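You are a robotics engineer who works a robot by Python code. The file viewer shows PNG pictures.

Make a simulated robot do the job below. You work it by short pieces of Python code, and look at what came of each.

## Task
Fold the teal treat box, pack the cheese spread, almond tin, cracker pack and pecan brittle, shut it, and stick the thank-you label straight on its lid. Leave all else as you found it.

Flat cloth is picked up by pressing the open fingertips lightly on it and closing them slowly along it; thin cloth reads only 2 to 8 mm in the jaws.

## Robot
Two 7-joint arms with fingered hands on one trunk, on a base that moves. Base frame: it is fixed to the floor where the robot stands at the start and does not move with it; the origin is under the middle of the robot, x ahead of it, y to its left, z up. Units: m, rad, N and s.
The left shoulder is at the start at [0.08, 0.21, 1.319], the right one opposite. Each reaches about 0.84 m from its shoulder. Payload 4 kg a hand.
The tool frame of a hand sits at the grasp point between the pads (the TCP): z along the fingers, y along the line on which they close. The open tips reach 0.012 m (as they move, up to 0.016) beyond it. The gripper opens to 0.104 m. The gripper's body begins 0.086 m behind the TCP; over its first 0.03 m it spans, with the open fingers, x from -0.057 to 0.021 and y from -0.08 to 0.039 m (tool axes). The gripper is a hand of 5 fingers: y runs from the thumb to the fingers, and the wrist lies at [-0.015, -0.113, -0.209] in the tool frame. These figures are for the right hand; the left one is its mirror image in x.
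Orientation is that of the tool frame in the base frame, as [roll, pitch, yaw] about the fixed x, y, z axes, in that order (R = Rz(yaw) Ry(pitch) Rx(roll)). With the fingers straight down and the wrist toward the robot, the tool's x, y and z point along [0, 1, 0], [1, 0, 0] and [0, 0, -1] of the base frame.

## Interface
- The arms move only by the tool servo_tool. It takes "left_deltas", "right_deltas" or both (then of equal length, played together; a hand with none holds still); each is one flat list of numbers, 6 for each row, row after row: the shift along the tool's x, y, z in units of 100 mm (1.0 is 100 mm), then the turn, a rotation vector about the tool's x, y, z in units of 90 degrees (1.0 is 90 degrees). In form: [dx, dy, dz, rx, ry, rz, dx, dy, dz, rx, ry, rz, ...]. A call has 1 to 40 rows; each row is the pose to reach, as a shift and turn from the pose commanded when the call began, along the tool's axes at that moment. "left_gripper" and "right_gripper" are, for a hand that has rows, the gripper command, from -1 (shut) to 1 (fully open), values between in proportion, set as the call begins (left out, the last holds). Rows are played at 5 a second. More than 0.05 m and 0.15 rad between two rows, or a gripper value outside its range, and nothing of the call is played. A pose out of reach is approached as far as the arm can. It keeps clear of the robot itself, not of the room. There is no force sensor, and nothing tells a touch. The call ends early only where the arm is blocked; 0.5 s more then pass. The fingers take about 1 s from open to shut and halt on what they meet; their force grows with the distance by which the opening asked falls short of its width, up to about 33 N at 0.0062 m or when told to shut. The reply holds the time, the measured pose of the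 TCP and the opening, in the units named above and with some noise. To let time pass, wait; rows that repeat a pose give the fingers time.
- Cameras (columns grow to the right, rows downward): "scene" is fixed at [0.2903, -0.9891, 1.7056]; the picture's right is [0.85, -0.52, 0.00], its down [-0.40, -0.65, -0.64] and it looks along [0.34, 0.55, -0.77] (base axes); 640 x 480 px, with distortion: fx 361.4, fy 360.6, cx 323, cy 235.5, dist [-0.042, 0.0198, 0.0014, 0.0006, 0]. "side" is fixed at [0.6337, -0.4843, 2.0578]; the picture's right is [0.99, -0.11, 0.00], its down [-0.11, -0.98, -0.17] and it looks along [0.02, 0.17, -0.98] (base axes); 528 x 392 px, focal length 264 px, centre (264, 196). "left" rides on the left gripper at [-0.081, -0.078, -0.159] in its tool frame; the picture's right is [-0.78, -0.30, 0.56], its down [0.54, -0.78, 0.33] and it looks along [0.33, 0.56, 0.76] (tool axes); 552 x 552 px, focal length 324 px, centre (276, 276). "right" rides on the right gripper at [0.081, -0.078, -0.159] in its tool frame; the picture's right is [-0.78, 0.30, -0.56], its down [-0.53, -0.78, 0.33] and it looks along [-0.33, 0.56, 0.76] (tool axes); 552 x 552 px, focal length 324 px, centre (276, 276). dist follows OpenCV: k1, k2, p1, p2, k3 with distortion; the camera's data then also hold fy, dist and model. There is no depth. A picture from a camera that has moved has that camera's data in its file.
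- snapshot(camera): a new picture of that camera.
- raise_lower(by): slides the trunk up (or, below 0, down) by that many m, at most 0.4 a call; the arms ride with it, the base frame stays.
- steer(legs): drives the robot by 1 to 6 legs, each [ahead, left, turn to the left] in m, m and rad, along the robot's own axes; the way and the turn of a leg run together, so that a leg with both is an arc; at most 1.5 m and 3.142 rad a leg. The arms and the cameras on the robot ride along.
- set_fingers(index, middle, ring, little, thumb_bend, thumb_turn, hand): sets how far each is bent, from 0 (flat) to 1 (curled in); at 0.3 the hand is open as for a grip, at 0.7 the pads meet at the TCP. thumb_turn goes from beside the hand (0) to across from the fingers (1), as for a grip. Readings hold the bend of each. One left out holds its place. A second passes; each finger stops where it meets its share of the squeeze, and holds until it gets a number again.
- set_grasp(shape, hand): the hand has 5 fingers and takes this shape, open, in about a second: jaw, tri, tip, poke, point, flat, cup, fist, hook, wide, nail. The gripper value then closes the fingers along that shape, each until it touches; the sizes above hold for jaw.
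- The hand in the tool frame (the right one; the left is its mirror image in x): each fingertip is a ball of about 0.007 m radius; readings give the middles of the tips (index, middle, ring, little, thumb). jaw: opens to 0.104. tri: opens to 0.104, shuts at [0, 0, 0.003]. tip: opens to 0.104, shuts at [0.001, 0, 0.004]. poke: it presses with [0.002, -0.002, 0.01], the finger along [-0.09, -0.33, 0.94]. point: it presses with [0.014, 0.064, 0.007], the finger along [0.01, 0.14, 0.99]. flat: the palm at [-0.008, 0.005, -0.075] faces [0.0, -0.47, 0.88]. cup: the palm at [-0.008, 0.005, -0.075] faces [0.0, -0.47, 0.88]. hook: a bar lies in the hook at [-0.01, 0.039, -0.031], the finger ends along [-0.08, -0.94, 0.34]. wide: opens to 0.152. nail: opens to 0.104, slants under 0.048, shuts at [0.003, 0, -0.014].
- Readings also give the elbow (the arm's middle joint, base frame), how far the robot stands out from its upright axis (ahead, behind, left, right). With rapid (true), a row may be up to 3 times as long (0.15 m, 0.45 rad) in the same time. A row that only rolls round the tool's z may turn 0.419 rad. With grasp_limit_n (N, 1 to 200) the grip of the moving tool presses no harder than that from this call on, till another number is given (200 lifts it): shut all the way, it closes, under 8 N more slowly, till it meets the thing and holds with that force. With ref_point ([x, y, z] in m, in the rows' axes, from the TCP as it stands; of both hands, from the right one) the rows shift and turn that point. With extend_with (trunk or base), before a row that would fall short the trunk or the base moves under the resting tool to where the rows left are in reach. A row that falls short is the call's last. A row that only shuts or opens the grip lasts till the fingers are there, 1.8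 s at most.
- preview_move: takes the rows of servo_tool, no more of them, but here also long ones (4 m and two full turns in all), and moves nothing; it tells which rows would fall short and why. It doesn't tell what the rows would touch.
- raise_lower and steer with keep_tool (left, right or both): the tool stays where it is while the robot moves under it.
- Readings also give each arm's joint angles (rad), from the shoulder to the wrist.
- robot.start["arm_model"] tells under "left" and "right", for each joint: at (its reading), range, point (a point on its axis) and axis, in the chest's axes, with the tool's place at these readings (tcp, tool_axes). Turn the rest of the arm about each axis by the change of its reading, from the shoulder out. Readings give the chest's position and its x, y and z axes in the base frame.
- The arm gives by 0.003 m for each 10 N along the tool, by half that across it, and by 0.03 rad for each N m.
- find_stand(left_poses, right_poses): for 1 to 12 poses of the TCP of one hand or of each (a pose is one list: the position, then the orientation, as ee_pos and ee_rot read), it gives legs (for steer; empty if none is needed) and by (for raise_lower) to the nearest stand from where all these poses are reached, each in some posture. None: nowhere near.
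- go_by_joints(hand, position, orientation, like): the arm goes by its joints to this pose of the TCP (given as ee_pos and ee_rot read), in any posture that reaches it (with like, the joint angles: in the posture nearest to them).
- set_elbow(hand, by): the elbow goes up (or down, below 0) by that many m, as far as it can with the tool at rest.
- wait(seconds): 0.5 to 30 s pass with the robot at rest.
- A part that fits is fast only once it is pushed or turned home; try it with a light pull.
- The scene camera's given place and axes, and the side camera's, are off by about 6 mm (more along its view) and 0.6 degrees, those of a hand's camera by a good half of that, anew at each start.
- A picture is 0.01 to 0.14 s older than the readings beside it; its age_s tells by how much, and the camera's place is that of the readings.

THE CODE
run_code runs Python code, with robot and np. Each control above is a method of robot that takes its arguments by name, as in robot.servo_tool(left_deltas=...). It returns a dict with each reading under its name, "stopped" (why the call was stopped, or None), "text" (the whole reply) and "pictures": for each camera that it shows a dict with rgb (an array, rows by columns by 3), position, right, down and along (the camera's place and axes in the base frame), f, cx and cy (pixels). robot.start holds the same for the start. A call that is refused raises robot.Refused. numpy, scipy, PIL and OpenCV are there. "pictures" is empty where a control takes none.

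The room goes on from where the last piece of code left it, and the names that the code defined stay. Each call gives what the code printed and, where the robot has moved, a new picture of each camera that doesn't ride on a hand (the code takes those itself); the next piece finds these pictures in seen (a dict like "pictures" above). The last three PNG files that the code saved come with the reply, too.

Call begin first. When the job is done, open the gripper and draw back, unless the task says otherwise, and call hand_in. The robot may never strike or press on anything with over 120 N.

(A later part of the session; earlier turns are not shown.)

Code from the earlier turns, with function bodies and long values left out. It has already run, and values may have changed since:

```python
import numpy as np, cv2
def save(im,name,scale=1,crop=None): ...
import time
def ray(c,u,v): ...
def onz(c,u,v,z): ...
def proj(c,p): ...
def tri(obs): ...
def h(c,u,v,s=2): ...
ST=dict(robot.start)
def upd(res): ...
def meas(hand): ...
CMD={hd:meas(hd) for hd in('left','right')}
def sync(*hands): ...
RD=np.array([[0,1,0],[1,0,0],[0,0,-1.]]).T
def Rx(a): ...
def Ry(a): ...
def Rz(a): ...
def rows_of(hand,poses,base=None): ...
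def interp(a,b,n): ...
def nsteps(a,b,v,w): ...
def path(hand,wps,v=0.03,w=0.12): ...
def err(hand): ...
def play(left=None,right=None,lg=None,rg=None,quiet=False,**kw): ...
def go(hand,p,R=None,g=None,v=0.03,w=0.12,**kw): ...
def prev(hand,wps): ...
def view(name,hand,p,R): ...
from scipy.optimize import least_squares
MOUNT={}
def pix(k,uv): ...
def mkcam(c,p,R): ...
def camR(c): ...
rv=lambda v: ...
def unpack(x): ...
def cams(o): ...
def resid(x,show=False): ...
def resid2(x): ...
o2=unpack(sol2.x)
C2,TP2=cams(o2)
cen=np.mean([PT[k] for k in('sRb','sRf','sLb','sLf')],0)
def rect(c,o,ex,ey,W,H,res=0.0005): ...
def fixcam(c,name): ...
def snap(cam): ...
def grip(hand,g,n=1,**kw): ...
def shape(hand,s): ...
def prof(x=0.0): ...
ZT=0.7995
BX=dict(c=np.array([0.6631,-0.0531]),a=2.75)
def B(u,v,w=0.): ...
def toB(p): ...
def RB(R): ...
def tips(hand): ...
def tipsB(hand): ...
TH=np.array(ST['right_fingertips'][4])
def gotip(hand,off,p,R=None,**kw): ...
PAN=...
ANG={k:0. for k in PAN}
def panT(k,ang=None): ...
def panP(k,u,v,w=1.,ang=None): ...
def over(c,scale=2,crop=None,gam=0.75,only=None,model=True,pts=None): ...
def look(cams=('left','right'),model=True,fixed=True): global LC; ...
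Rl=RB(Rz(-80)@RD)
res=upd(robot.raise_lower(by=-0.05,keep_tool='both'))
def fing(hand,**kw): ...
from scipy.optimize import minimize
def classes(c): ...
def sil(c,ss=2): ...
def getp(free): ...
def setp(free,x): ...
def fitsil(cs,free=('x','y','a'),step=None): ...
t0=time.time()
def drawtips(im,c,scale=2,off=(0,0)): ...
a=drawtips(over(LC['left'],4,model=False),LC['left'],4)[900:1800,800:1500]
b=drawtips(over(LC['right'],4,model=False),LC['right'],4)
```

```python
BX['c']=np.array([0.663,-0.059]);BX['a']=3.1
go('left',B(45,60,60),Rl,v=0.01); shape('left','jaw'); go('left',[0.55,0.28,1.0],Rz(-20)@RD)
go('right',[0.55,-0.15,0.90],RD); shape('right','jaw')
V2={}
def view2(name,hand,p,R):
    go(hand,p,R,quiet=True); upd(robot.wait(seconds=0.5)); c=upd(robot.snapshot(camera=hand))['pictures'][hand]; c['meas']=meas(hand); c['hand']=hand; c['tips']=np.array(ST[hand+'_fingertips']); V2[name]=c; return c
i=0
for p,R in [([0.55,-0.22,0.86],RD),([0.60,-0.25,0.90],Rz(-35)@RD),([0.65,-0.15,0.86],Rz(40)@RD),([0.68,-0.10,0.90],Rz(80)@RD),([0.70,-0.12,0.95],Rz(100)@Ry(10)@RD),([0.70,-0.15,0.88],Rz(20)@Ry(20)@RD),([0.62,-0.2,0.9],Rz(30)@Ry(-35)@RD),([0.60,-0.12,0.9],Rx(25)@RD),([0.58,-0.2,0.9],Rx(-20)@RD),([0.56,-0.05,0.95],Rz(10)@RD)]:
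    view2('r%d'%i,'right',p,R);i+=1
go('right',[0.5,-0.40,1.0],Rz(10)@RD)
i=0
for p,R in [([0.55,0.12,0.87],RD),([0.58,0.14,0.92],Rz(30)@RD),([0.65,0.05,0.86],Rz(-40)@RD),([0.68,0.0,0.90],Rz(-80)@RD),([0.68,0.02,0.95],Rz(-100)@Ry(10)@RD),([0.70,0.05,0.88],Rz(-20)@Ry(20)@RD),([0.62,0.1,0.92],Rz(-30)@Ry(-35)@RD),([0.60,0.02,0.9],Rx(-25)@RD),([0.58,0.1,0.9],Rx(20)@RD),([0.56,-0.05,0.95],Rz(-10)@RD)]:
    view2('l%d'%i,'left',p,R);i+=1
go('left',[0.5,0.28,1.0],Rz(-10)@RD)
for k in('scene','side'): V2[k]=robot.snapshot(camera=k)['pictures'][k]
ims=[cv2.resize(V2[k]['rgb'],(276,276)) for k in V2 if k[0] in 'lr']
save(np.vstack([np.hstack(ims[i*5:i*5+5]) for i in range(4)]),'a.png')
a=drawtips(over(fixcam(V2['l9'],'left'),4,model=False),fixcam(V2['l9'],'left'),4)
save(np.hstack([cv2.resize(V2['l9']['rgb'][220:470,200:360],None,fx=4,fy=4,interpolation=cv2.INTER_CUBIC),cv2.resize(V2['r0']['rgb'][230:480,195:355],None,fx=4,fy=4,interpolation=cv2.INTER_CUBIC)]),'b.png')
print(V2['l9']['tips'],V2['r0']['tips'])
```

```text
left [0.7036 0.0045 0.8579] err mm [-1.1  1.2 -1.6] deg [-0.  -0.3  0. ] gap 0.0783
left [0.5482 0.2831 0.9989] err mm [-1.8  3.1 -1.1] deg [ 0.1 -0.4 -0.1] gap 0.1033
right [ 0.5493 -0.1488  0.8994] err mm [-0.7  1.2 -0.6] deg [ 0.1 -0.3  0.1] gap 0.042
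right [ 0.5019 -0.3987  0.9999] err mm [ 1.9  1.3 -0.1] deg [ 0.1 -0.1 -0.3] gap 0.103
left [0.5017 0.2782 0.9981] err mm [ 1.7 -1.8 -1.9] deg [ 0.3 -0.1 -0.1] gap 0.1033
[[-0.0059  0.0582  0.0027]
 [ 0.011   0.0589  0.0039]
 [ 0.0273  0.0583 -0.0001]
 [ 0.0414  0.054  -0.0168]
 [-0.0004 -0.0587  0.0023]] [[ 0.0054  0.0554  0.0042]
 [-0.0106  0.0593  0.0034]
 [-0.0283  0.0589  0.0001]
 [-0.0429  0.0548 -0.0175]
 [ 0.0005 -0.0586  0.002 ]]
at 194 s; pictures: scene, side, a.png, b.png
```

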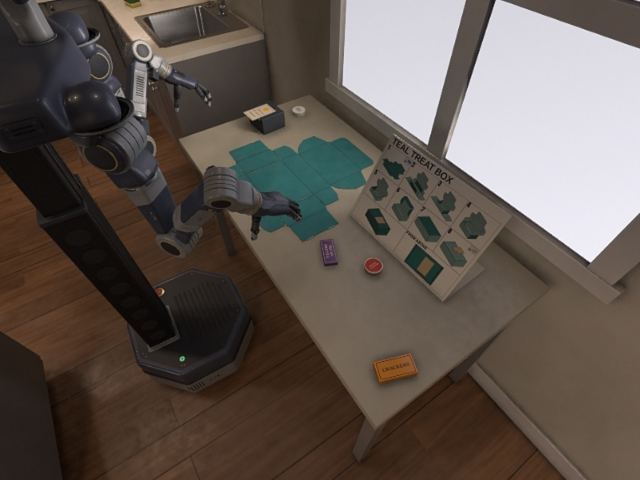

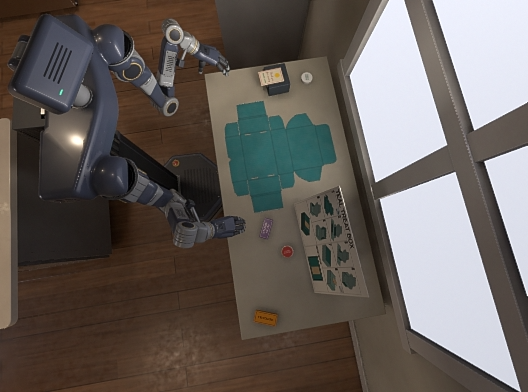

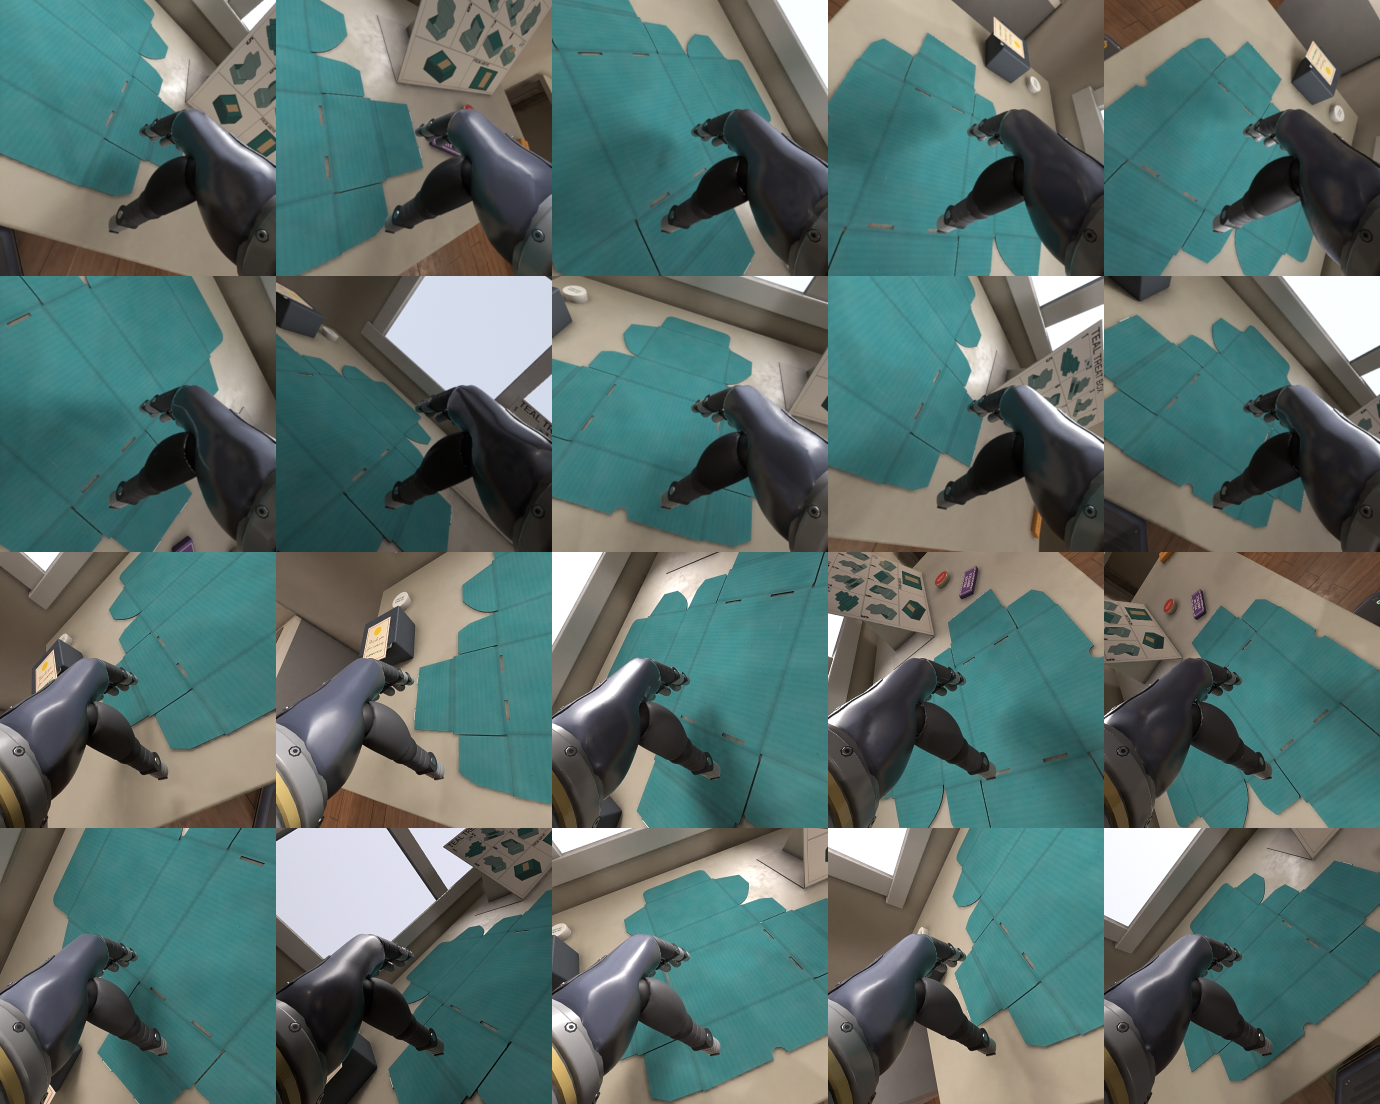

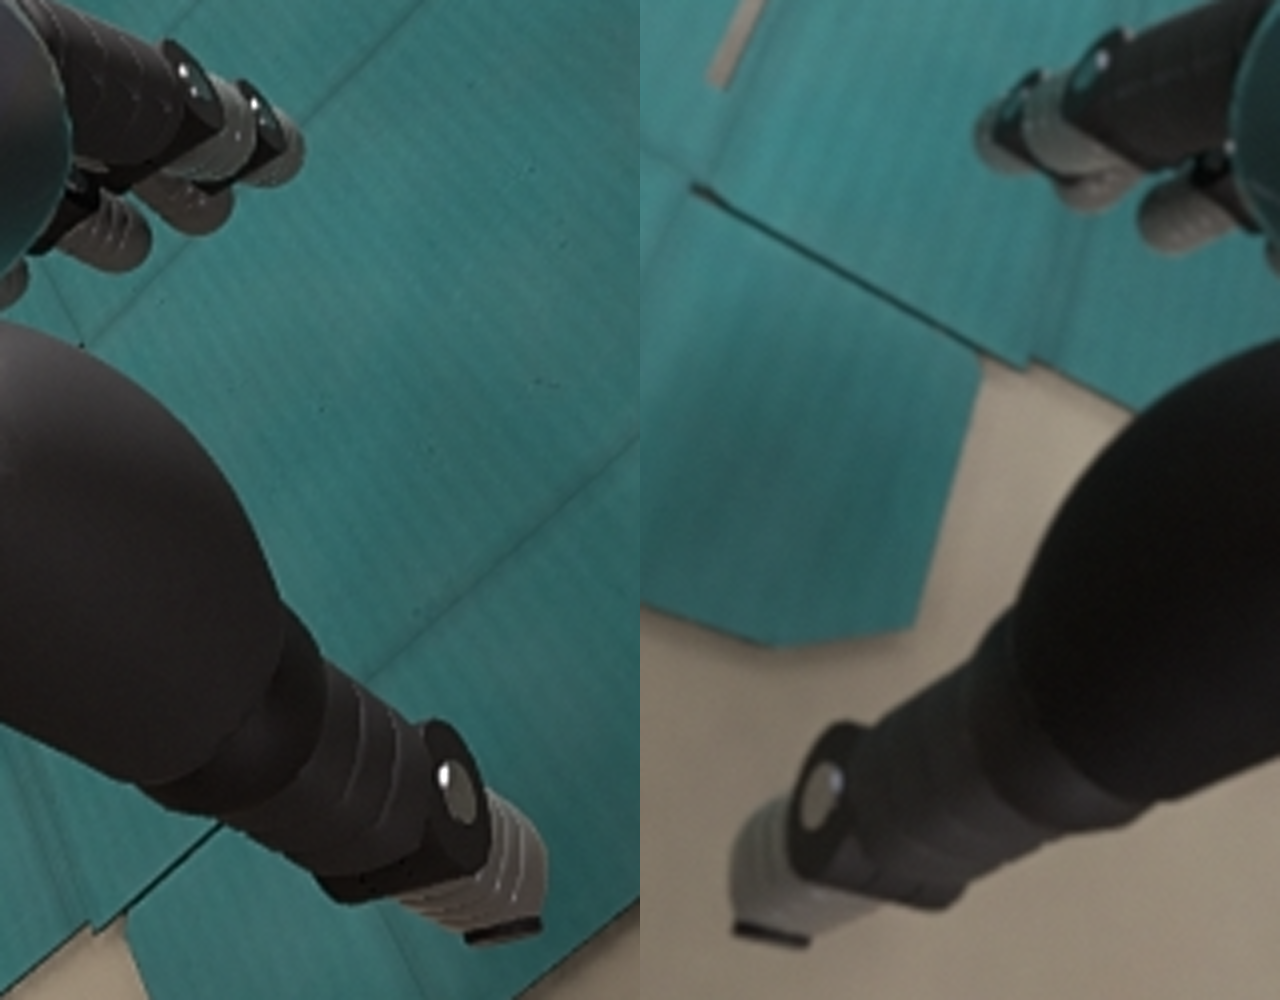

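```python
def tealness(rgb):
    a=rgb.astype(np.float32)+2;return np.clip(((a[...,1]-a[...,0])/(a[...,1]+a[...,0])+0.04)/0.28,0,1)
RES=0.5;U0,V0=400,320
def flatrect(c,img,cen2,ang,z):
    vv,uu=np.meshgrid(V0-np.arange(1280)*RES,U0-np.arange(1200)*RES)
    R=Rz(ang);pts=np.stack([uu,vv,0*uu],-1).reshape(-1,3)@R.T/1000+np.array([*cen2,z])
    q=(proj(c,pts)-0.5).reshape(uu.shape+(2,)).astype(np.float32);q[((pts-c['position'])@c['along']).reshape(uu.shape)<0.05]=-100
    return cv2.remap(img,q[...,0],q[...,1],cv2.INTER_LINEAR,borderValue=np.nan)
def handmask(hd):
    m=np.zeros((552,552),np.uint8)
    if hd=='left': poly=[(0,315),(105,243),(165,203),(210,207),(285,240),(282,275),(240,300),(285,370),(345,410),(345,465),(300,465),(180,400),(115,505),(115,552),(0,552)]
    else: poly=[(552,330),(450,250),(390,208),(350,212),(270,245),(275,285),(320,305),(270,380),(208,425),(208,476),(260,476),(385,415),(465,535),(465,552),(552,552)]
    cv2.fillPoly(m,[np.array(poly)],1);return m>0
HM={h_:handmask(h_) for h_ in('left','right')}
def tn(c):
    t=tealness(c['rgb']).copy()
    if 'hand' in c: t[HM[c['hand']]]=np.nan
    return t
import warnings;warnings.simplefilter('ignore')
mos=np.nanmedian([flatrect(C2[k],tn(C2[k]),cen[:2],2.7545,cen[2]) for k in 'ABDEFGHI'],0)
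LM=[]
for s in(1,-1):
    LM+=[(273,s*177.6),(219,s*178),(136,s*189),(70,s*280),(-70,s*280),(-136,s*189),(40.5,s*114),(-40.5,s*114),(80,s*195),(-80,s*195),(368,s*100),(300,s*108),(160,s*135)]
LM+=[(-150,0)]
def match(c):
    im=flatrect(c,tn(c),BX['c'],BX['a'],ZT+0.002);out=[]
    for j,(u,v) in enumerate(LM):
        r0=int(round((U0-u)/RES));c0=int(round((V0-v)/RES));hw=44;sr=20
        T=mos[r0-hw:r0+hw+1,c0-hw:c0+hw+1];I=im[r0-hw-sr:r0+hw+sr+1,c0-hw-sr:c0+hw+sr+1]
        if I.shape!=(2*(hw+sr)+1,)*2 or np.isnan(T).any() or np.isnan(I).any(): continue
        m=cv2.matchTemplate(I,T.astype(np.float32),cv2.TM_CCOEFF_NORMED);y,x=np.unravel_index(m.argmax(),m.shape)
        if m.max()<0.8 or not(0<y<2*sr and 0<x<2*sr): continue
        dy=(m[y-1,x]-m[y+1,x])/(2*(m[y-1,x]-2*m[y,x]+m[y+1,x]));dx=(m[y,x-1]-m[y,x+1])/(2*(m[y,x-1]-2*m[y,x]+m[y,x+1]))
        u0=U0-r0*RES;v0=V0-c0*RES
        out.append(((u0,v0),proj(c,B(u0-(y+dy-sr)*RES,v0-(x+dx-sr)*RES,2))[0]))
    return out
M2={}
for k,c in V2.items():
    M2[k]=match(fixcam(c,c.get('hand',k)))
print({k:len(v) for k,v in M2.items()})
ks=[k for k in V2 if k[0] in 'lr']
TIPOBS={'left':[(0,267,150),(1,194,197),(2,112,232),(4,497,880)],'right':[(0,373,135),(1,448,175),(2,536,215),(4,140,885)]}
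def res3(x,show=False):
    r=[];d=np.radians(1);bl=x[24:29];P_={'left':x[:6],'right':x[6:12],'scene':x[12:18],'side':x[18:24]}
    Rb=Rz(bl[3]*100);sc=1+bl[4]
    for i,k in enumerate(ks+['scene','side']):
        c=V2[k]
        if k in ks:
            hd=c['hand'];e=x[29+6*i:35+6*i];p,R=c['meas'];p=p+e[:3];R=rv(e[3:])@R;t,Rm=MOUNT[hd];m=P_[hd]
            cc=mkcam(c,p+R@(t+m[:3]),R@rv(m[3:])@Rm);r+=list(e[:3]/0.0008)+list(e[3:]/(0.1*d))
        else: cc=mkcam(c,c['position']+P_[k][:3],rv(P_[k][3:])@camR(c))
        if M2[k]:
            W=np.array([[*a,0] for a,b in M2[k]])@Rb.T/1000*sc+bl[:3];e_=proj(cc,W)-np.array([b for a,b in M2[k]]);r+=list(e_.ravel()/0.6)
            if show: print(k,np.round(np.sqrt((e_**2).mean()),2),np.round(e[:3]*1000,1),np.round(e[3:]/d,2))
    for hd,k,off in(('left','l9',(200,220)),('right','r0',(195,230))):
        t,Rm=MOUNT[hd];m=P_[hd];cc=mkcam(V2[k],t+m[:3],rv(m[3:])@Rm)
        for j,a,b in TIPOBS[hd]:
            e_=proj(cc,V2[k]['tips'][j])[0]-np.array([a/4+off[0],b/4+off[1]]);r+=list(e_/1.5)
            if show: print(hd,j,e_)
        r+=list(m[:3]/0.0035)+list(m[3:]/(0.35*d))
    for k,kk in(('scene','S'),('side','T')): r+=list((P_[k][:3]-o2[kk][:3])/0.004)+list((P_[k][3:]-o2[kk][3:])/(0.2*d))
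    r.append(bl[4]/0.003);r.append((bl[2]-0.802)/0.001)
    return np.array(r)
x0=np.concatenate([o2['mleft'],o2['mright'],o2['S'],o2['T'],[*BX['c'],ZT+0.002,BX['a']/100,0],np.zeros(6*len(ks))])
s3=least_squares(res3,x0,loss='soft_l1',x_scale=0.001);res3(s3.x,True)
for i in range(4): print(s3.x[6*i:6*i+3]*1000,np.degrees(s3.x[6*i+3:6*i+6]))
print(s3.x[24:29],s3.cost,len(s3.fun))
```

```text
{'r0': 7, 'r1': 7, 'r2': 9, 'r3': 8, 'r4': 8, 'r5': 2, 'r6': 10, 'r7': 13, 'r8': 8, 'r9': 13, 'l0': 8, 'l1': 7, 'l2': 9, 'l3': 7, 'l4': 6, 'l5': 3, 'l6': 11, 'l7': 13, 'l8': 8, 'l9': 12, 'scene': 24, 'side': 26}
r0 0.25 [ 0.7 -0.3 -0.1] [-0.    0.07 -0.06]
r1 0.22 [-0.2  0.9  0.3] [ 0.03 -0.03  0.06]
r2 0.19 [ 0.9 -0.9 -0.2] [-0.05  0.   -0.09]
r3 0.3 [ 0.1 -0.2 -0.3] [ 0.01 -0.02  0.04]
r4 0.23 [-0.4  0.3  0.2] [ 0.03  0.01 -0.  ]
r5 0.13 [ 0.2 -0.1  0.4] [-0.   -0.04 -0.01]
r6 0.25 [ 0.2  0.2 -0.1] [ 0.02 -0.05 -0.01]
r7 0.2 [-1.2  0.5  0.2] [ 0.    0.06 -0.01]
r8 0.18 [-0.5  1.  -0.5] [0.02 0.   0.03]
r9 0.2 [-0.2 -0.  -0.2] [-0.    0.02  0.06]
l0 0.42 [ 0.4 -0.8 -0.1] [-0.02  0.04 -0.05]
l1 0.3 [ 0.3 -1.7  0.8] [-0.03 -0.07 -0.04]
l2 0.26 [-0.  -0.2  0.4] [-0.01 -0.01  0.07]
l3 0.34 [ 0.   0.2 -1.3] [ 0.06 -0.   -0.04]
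l4 0.19 [ 0.3 -0.4 -0.2] [ 0.01 -0.02  0.  ]
l5 0.18 [-0.3  0.3  0.3] [ 0.01  0.01 -0.03]
l6 0.24 [0.1 0.1 0.2] [ 0.01  0.01 -0.01]
l7 0.21 [-0.2  0.4  0. ] [ 0.01 -0.03  0.06]
l8 0.34 [ 0.1 -0.1  0.2] [-0.01 -0.06 -0.01]
l9 0.16 [-0.8  0.2 -0.4] [ 0.01 -0.    0.06]
scene 0.2 [-0.8  0.2 -0.4] [ 0.01 -0.    0.06]
side 0.15 [-0.8  0.2 -0.4] [ 0.01 -0.    0.06]
left 0 [-0.3719 -0.2558]
left 1 [0.4393 0.8504]
left 2 [0.8094 2.8992]
left 4 [-1.9469 -3.1254]
right 0 [-0.4297  0.8195]
right 1 [ 0.5105 -1.3145]
right 2 [-0.1532  0.9955]
right 4 [ 2.3843 -4.3213]
[ 1.9632 -1.2885 -2.8612] [ 0.0313 -0.3225 -0.1638]
[-0.0925  3.5279  1.7284] [ 0.4138 -0.0578  0.0013]
[ 1.776  -5.6875 -5.7166] [-0.2402 -0.0232  0.5529]
[3.1401 1.2199 5.6905] [-0.2274 -0.1315 -0.2233]
[ 0.6646 -0.0569  0.8019  0.0336  0.0008] 51.34718467155343 600
at 194 s; pictures: none, as the robot has not moved
```

```python
CAL={'mleft':s3.x[:6],'mright':s3.x[6:12],'S':s3.x[12:18],'T':s3.x[18:24]}
BX['c']=s3.x[24:26].copy();BX['a']=s3.x[27]*100
def holdshape(hand):
    fing(hand,index=0.4,middle=0.4,ring=0.95,little=0.95,thumb_bend=0.4,thumb_turn=1.0)
def fine(hand,p,R=None,off=np.zeros(3),n=2,tol=0.0012,**kw):
    "reach p with point off, correcting by the readings"
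    R=CMD[hand][1] if R is None else R
    gotip(hand,off,p,R,quiet=True,**kw)
    for i in range(n):
        pm,Rm=meas(hand);e=np.array(p)-(pm+Rm@off)
        if np.linalg.norm(e)<tol or np.linalg.norm(e)>0.008: break
        go(hand,CMD[hand][0]+e*0.8,quiet=True)
    pm,Rm=meas(hand);return toB(pm+Rm@off)
def shift(hand,d,**kw): return go(hand,CMD[hand][0]+Rz(BX['a'])@np.array(d)/1000,**kw)
holdshape('left');shape('right','nail');grip('right',-0.2,6)
Rl=RB(Rz(-80)@RD)
play(left=path('left',[(B(45,58,40),Rl)]),right=path('right',[(B(-150,-60,60),RB(Ry(-4)@RD))]))
print(fine('left',B(45,58,20)));shift('left',[0,0,-10],v=0.005);print(tipsB('left'))
TH=np.array(ST['right_fingertips'][4]);print(TH)
print(fine('right',B(-168,-55,14),off=TH));shift('right',[0,0,-6.5],v=0.003);print(tipsB('right')[[0,4]])
for i in range(4):
    shift('right',[4,0,0],v=0.002,quiet=True);print(tipsB('right')[[0,4]].tolist(),np.round(err('right')[0]*1000,1))
look(fixed=False)
```

```text
left [0.7061 0.0043 0.8397] err mm [-0.   0.7  0.2] deg [ 0.2 -0.  -0.3] gap 0.0788
right [ 0.5181 -0.123   0.8611] err mm [-0.3  2.6  1.6] deg [ 0.1 -0.  -0.2] gap 0.0415
[44.9702 58.2041 19.9   ]
left [0.7076 0.0016 0.8135] err mm [ 1.1 -2.1  2.4] deg [-0.6 -0.5 -0.1] gap 0.079
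[[ 48.3   9.6  11. ]
 [ 65.2  12.9  10.5]
 [ 67.2  74.3  69.2]
 [ 77.8  76.6  72.5]
 [ 38.8 102.1  10.8]]
[ 0.001  -0.0293 -0.0145]
[-165.4968  -55.2416   13.6982]
right [ 0.5326 -0.12    0.795 ] err mm [0.9 1.7 0.5] deg [ 0.1 -0.2 -0.2] gap 0.0415
[[-108.   -53.8   11.1]
 [-165.8  -54.1    7.8]]
[[-105.0, -55.4, 10.5], [-162.0, -55.2, 8.0]] [-0.   0.1 -0.1]
[[-100.6, -54.3, 10.4], [-157.6, -54.2, 8.0]] [ 0.3  1.2 -0.1]
[[-98.2, -53.3, 9.7], [-155.2, -53.1, 7.3]] [-1.4  2.1 -0.8]
[[-93.8, -53.7, 11.7], [-151.3, -54.5, 8.4]] [-0.9  1.7  1.1]
at 211 s; pictures: scene, side, l.png, r.png
```

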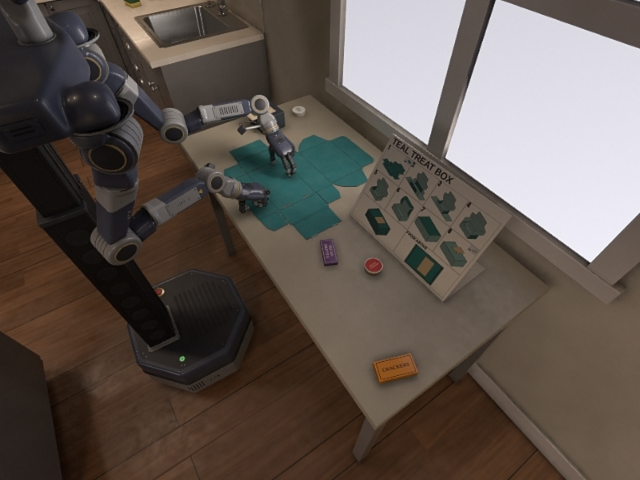

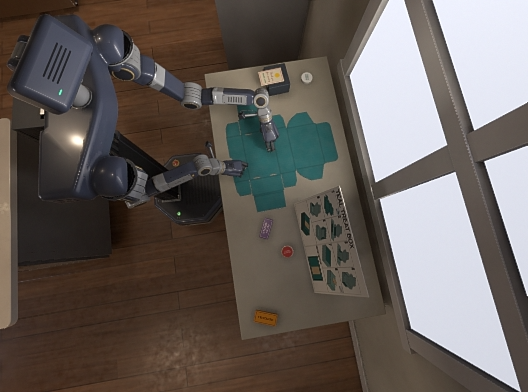

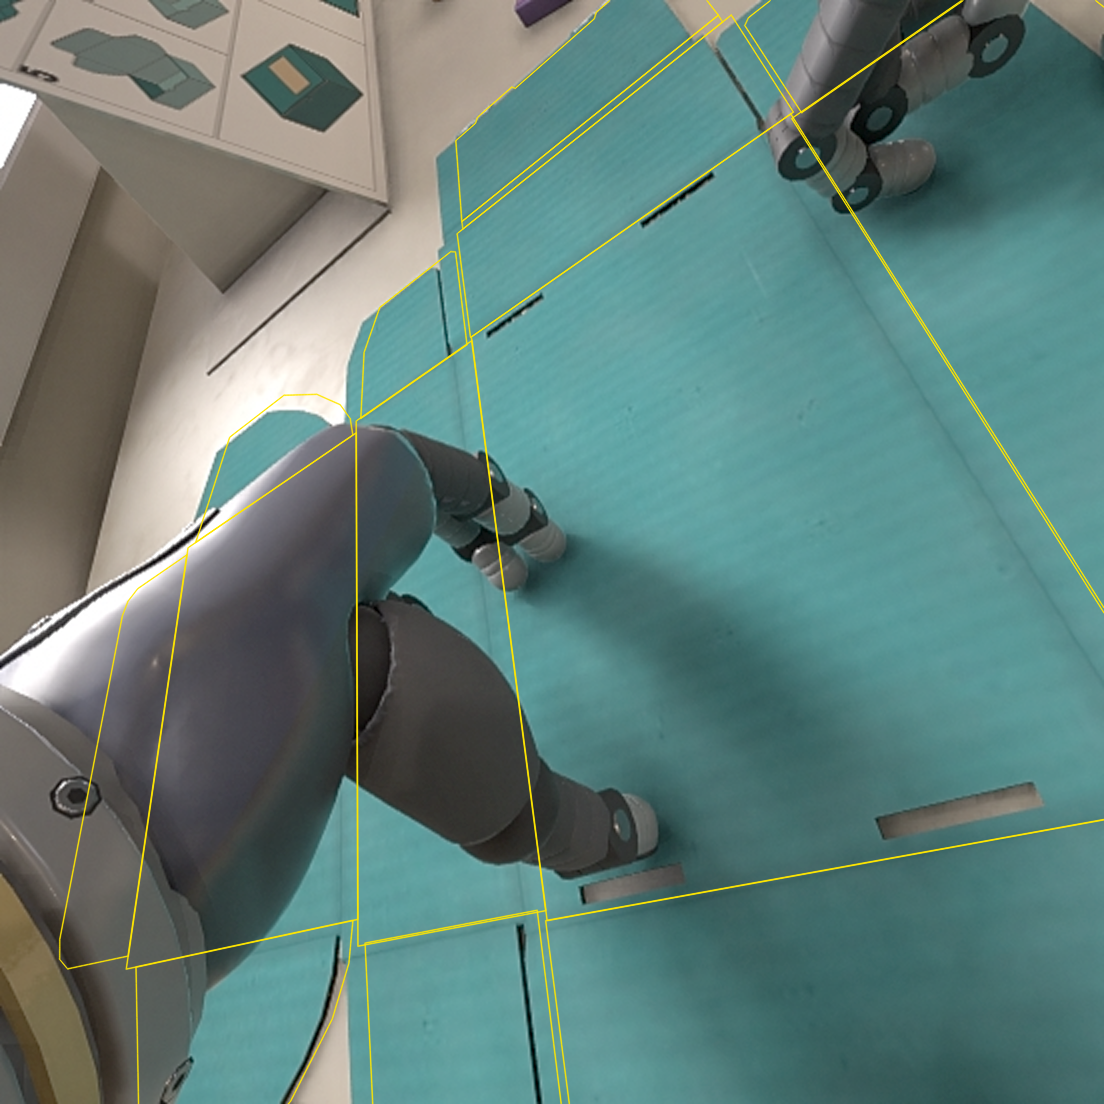

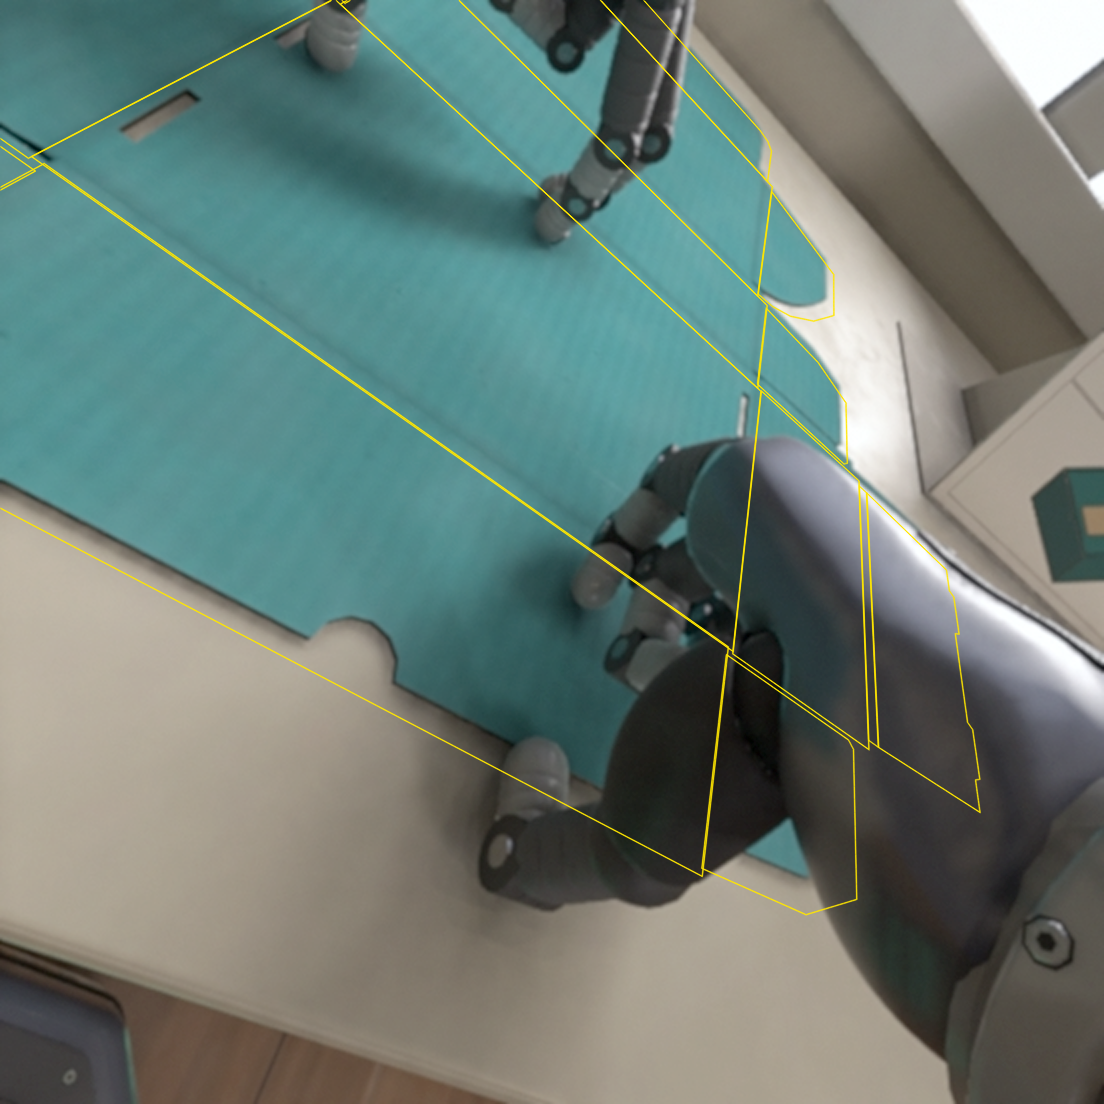

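```python
def fitfix(free=('x','y','a'),cams=('scene','side'),step=None): return fitsil([snap(k) for k in cams],free,step)
fitfix();print(tipsB('right')[[0,4]])
shift('right',[1,0,10],v=0.002);print(tipsB('right')[[0,4]])
look(fixed=False)
```

```text
fit {'x': 673.7, 'y': -52.8, 'a': 4.4}
[[-104.1  -55.5   11.7]
 [-161.6  -55.3    8.4]]
right [ 0.5499 -0.1193  0.8034] err mm [ 1.2  1.4 -1.1] deg [ 0.1 -0.1 -0.1] gap 0.0412
[[-101.7  -56.2   18.9]
 [-158.5  -55.7   16.2]]
at 213 s; pictures: scene, side, l.png, r.png
```

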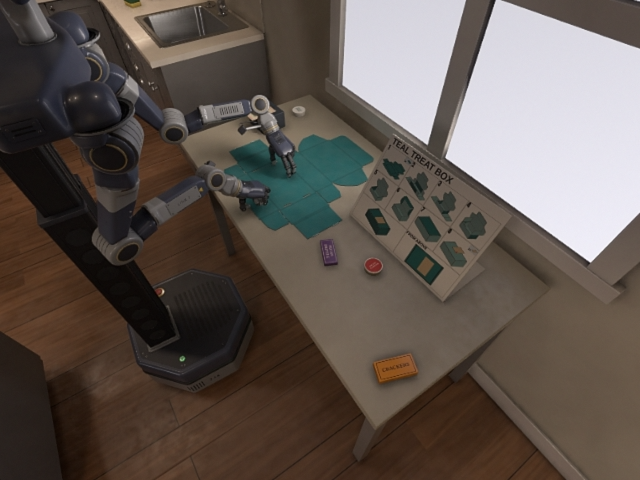

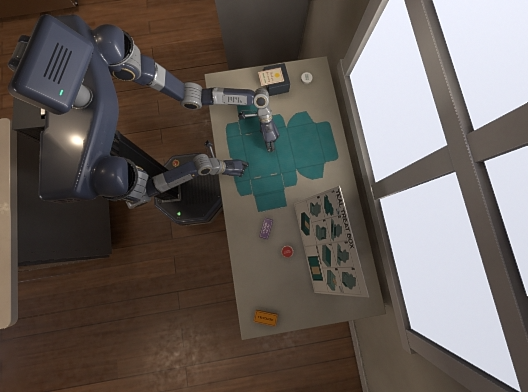

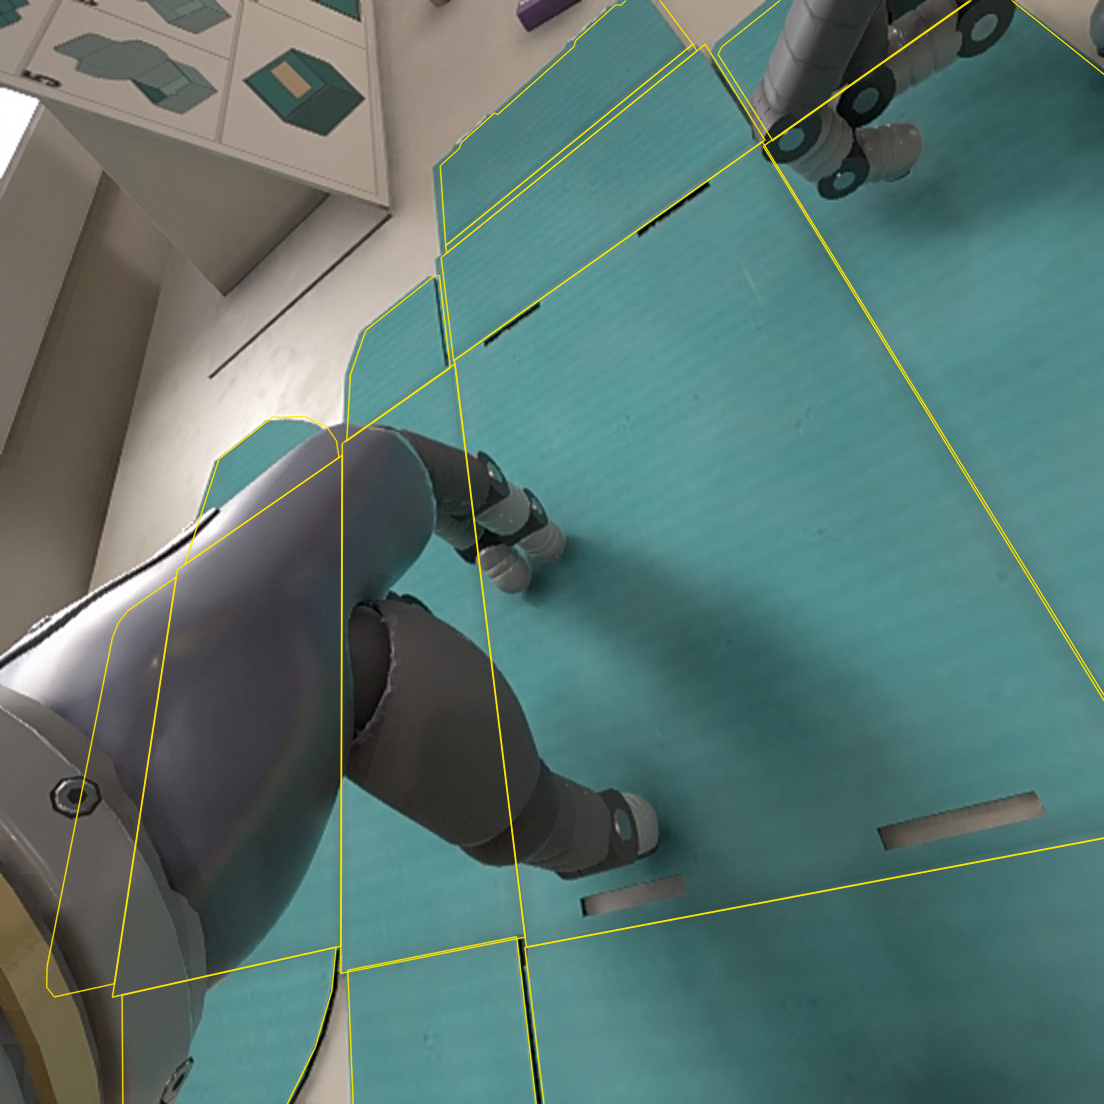

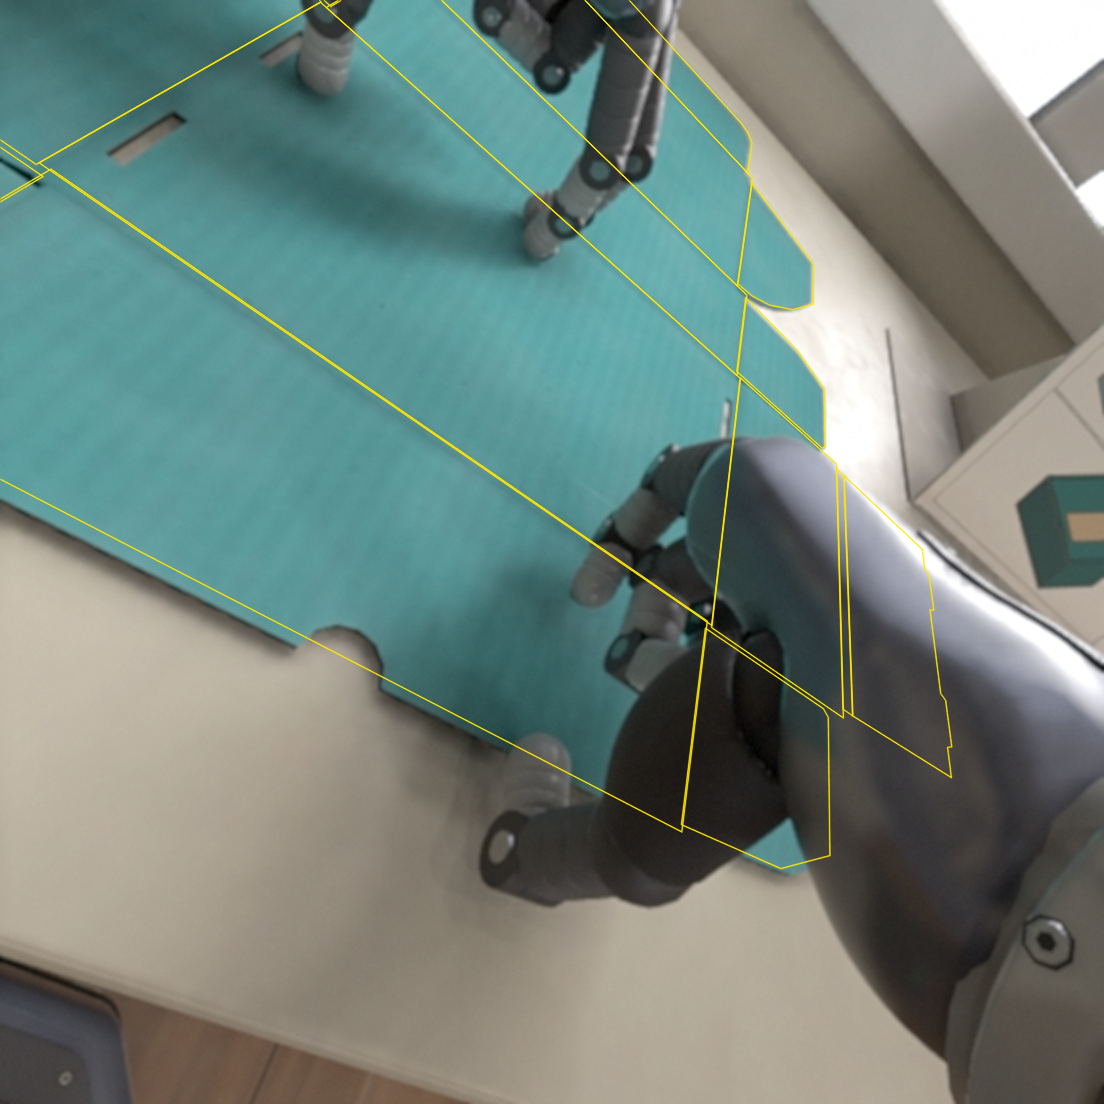

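```python
fitfix()
def arcF(r,a,v): return B(-76-r*np.cos(np.radians(a)),v,1+r*np.sin(np.radians(a)))
def tippath(hand,off,pts,Rs=None,v=0.004,w=0.05):
    R0_=CMD[hand][1];Rs=Rs or [R0_]*len(pts)
    return path(hand,[(np.array(p)-R@off,R) for p,R in zip(pts,Rs)],v,w)
print(tipsB('right')[[0,4]])
play(right=tippath('right',TH,[arcF(82.5,14,-57),arcF(82,20,-57),arcF(81,26,-57)],v=0.003));print(tipsB('right')[[0,4]])
look()
```

```text
fit {'x': 675.9, 'y': -52.8, 'a': 5.0}
[[-104.4  -55.    18.9]
 [-161.3  -53.8   16.2]]
right [ 0.5636 -0.1203  0.8227] err mm [ 0.8  1.4 -0.9] deg [ 0.1 -0.1 -0.1] gap 0.0411
[[ -90.9  -57.2   38.2]
 [-147.7  -56.    35.5]]
at 215 s; pictures: scene, side, l.png, r.png, s.png
```

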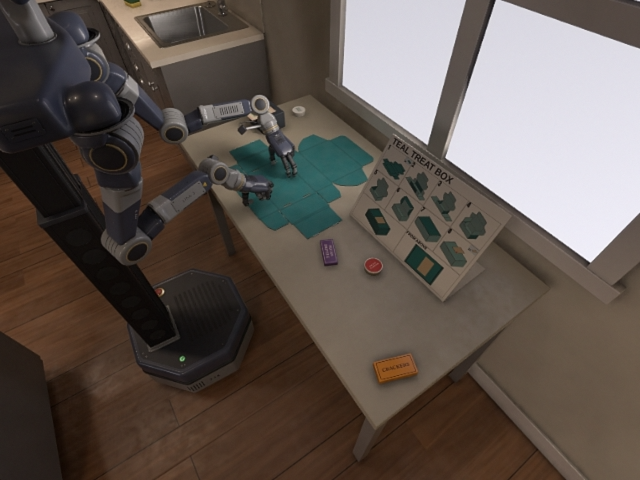

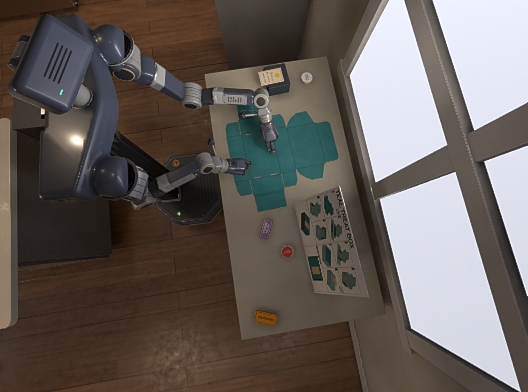

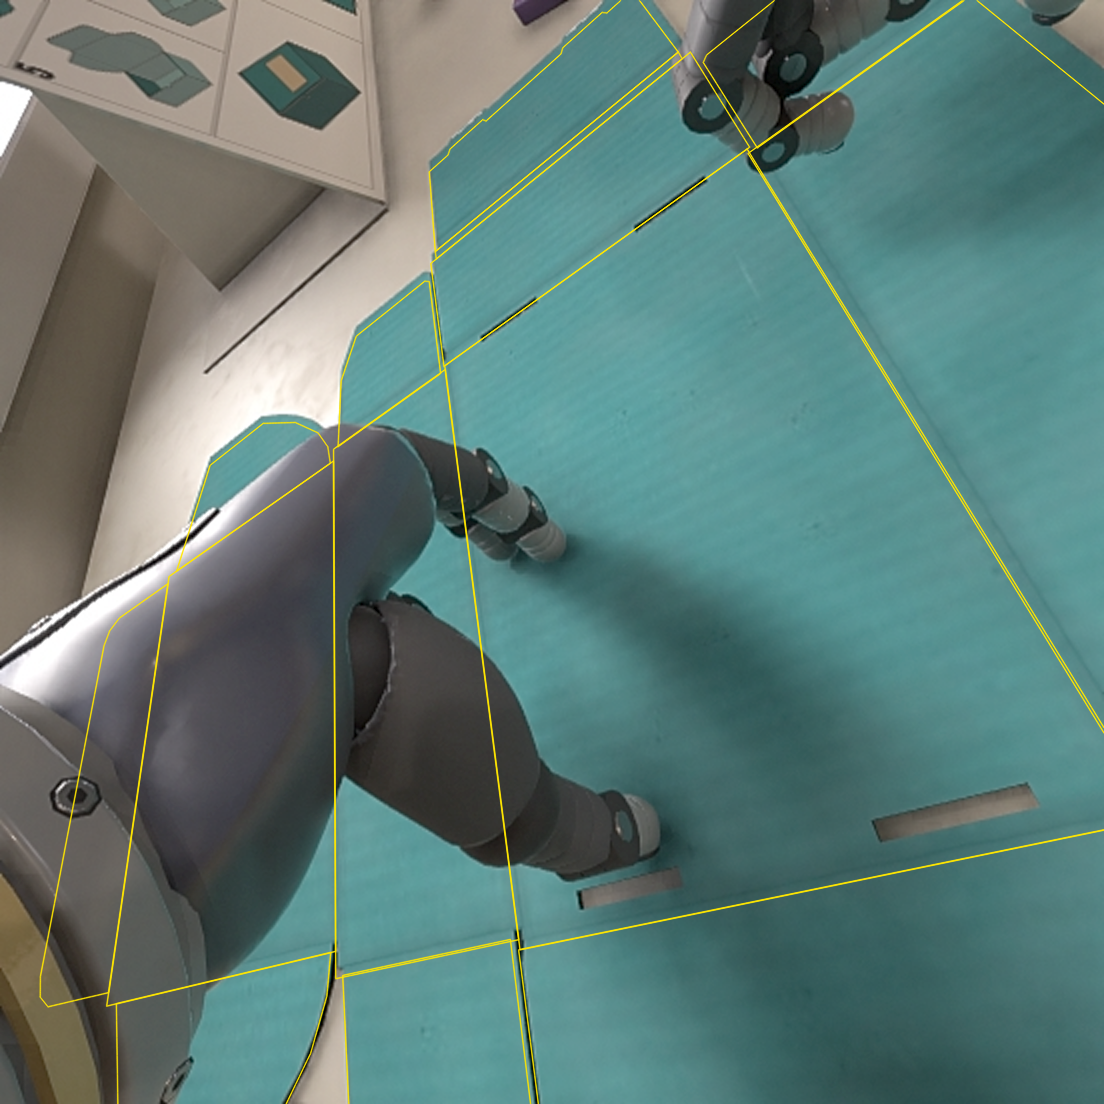

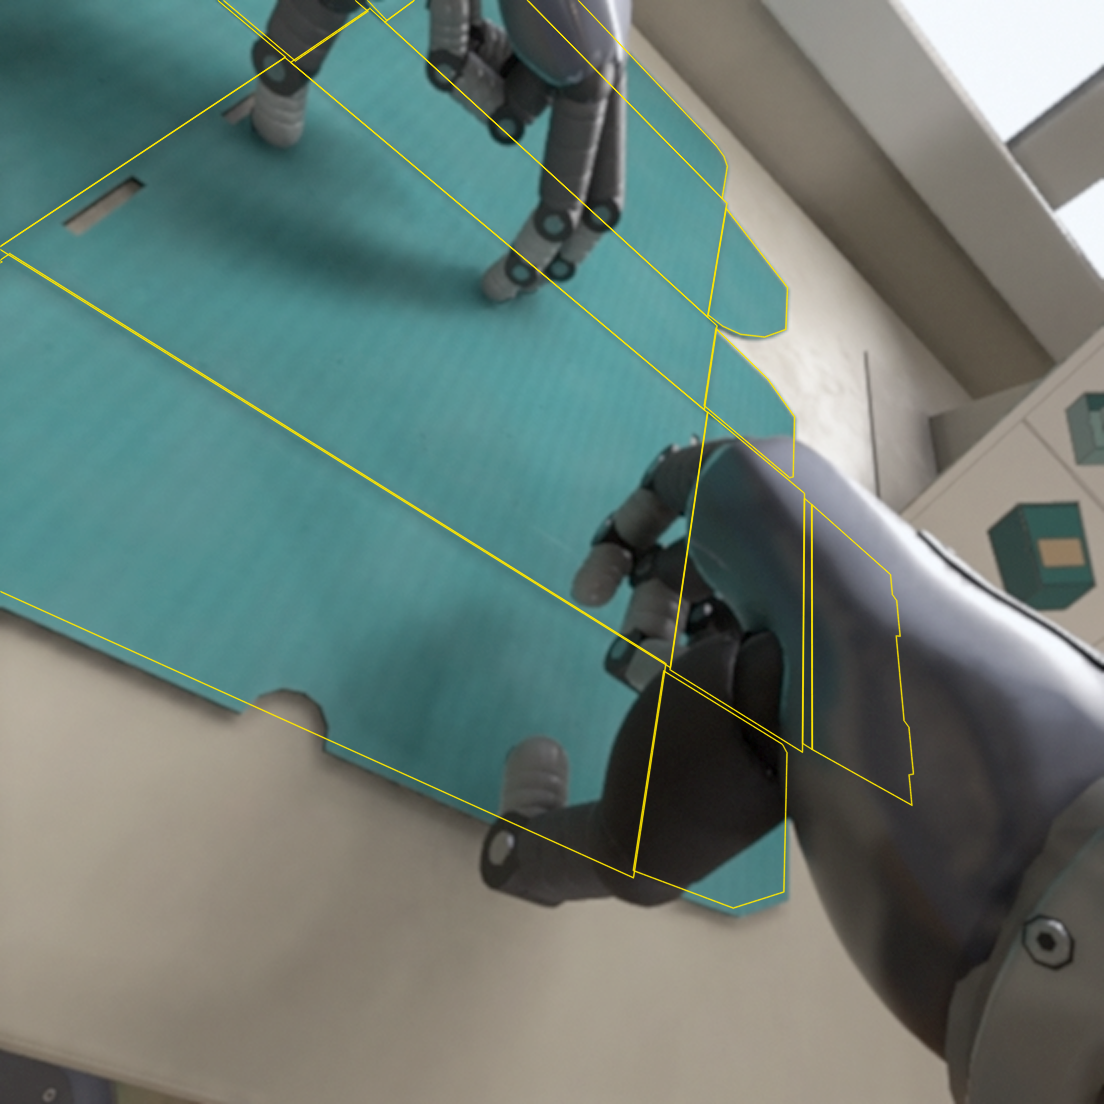

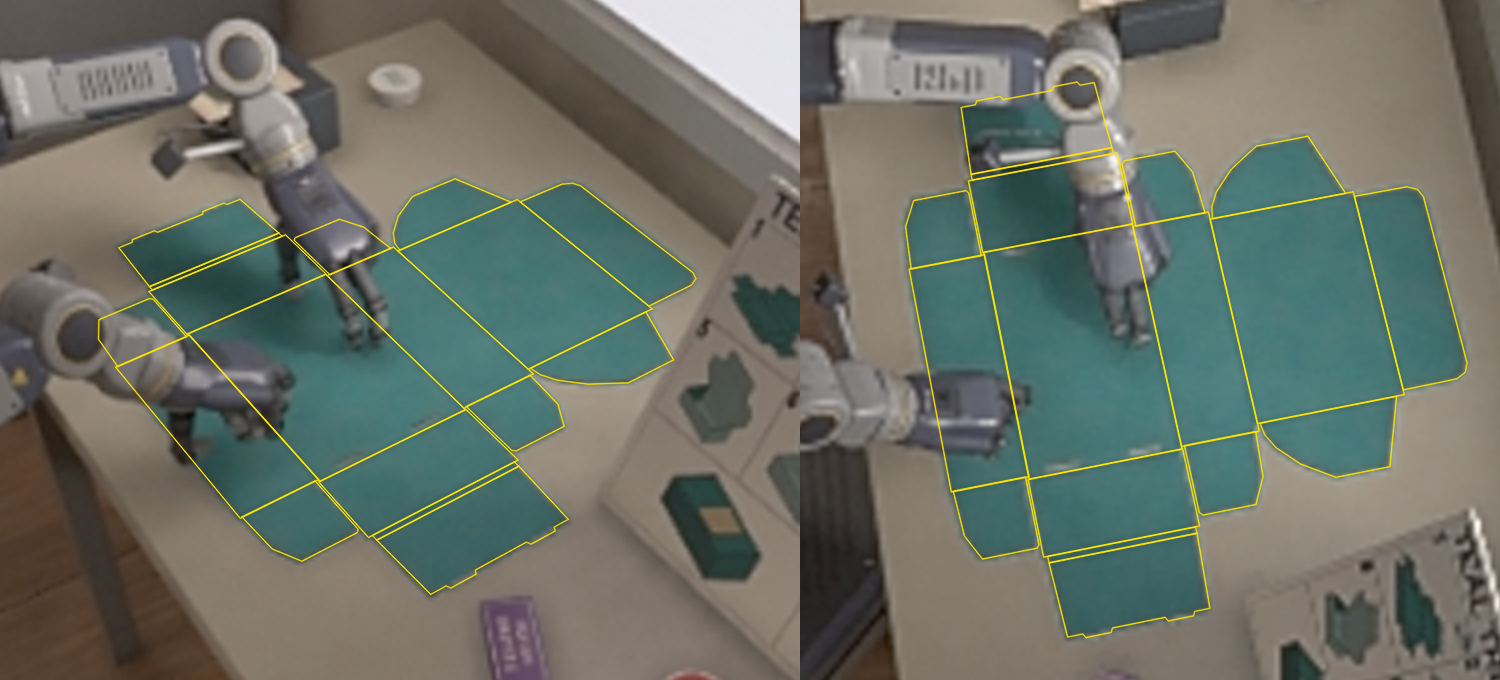

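```python
shift('left',[0,0,40],v=0.01);shift('right',[-20,-60,30])
go('left',[0.50,0.06,0.85],Rz(-30)@Ry(-35)@RD)
def fitflat(cs):
    Ms=[(c,match(c)) for c in cs]
    def f(x):
        R=Rz(x[2]);return np.concatenate([(proj(c,np.array([[*a,0] for a,b in M])@R.T/1000+[x[0]/1000,x[1]/1000,ZT+0.002])-np.array([b for a,b in M])).ravel() for c,M in Ms if M])
    s=least_squares(f,getp('xya'),loss='soft_l1');setp('xya',s.x);print('flat fit',s.x,[len(M) for c,M in Ms],np.sqrt((s.fun**2).mean()))
look(fixed=False)
for k in('left','right','scene','side'): 
    c=snap(k)
    if k in('left','right'):c['hand']=k
    fitflat([c])
fitflat([snap('scene'),snap('side')])
save(over(LC['left'],3,(250,100,552,500),model=False),'l.png');save(over(LC['right']),'r.png')
```

```text
left [0.7069 0.0037 0.849 ] err mm [ 0.4  0.  -2.1] deg [ 0.  -0.2 -0.1] gap 0.0792
right [ 0.5493 -0.1825  0.8502] err mm [ 1.2  0.7 -3.4] deg [ 0.1 -0.1 -0.1] gap 0.0411
left [0.5015 0.0586 0.8465] err mm [ 1.5 -1.4 -3.5] deg [-0.1 -0.   0. ] gap 0.0791
flat fit [674.6735 -55.0868   5.0546] [10] 0.6759184375169911
flat fit [668.098  -52.4461   4.9483] [5] 0.389759512366218
flat fit [674.8748 -53.5892   5.0627] [22] 0.14796632130117748
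flat fit [674.8651 -53.5136   5.0057] [26] 0.29722971857516434
flat fit [675.0657 -53.5837   5.0211] [25, 27] 0.2641658347671472
at 220 s; pictures: scene, side, l.png, r.png
```

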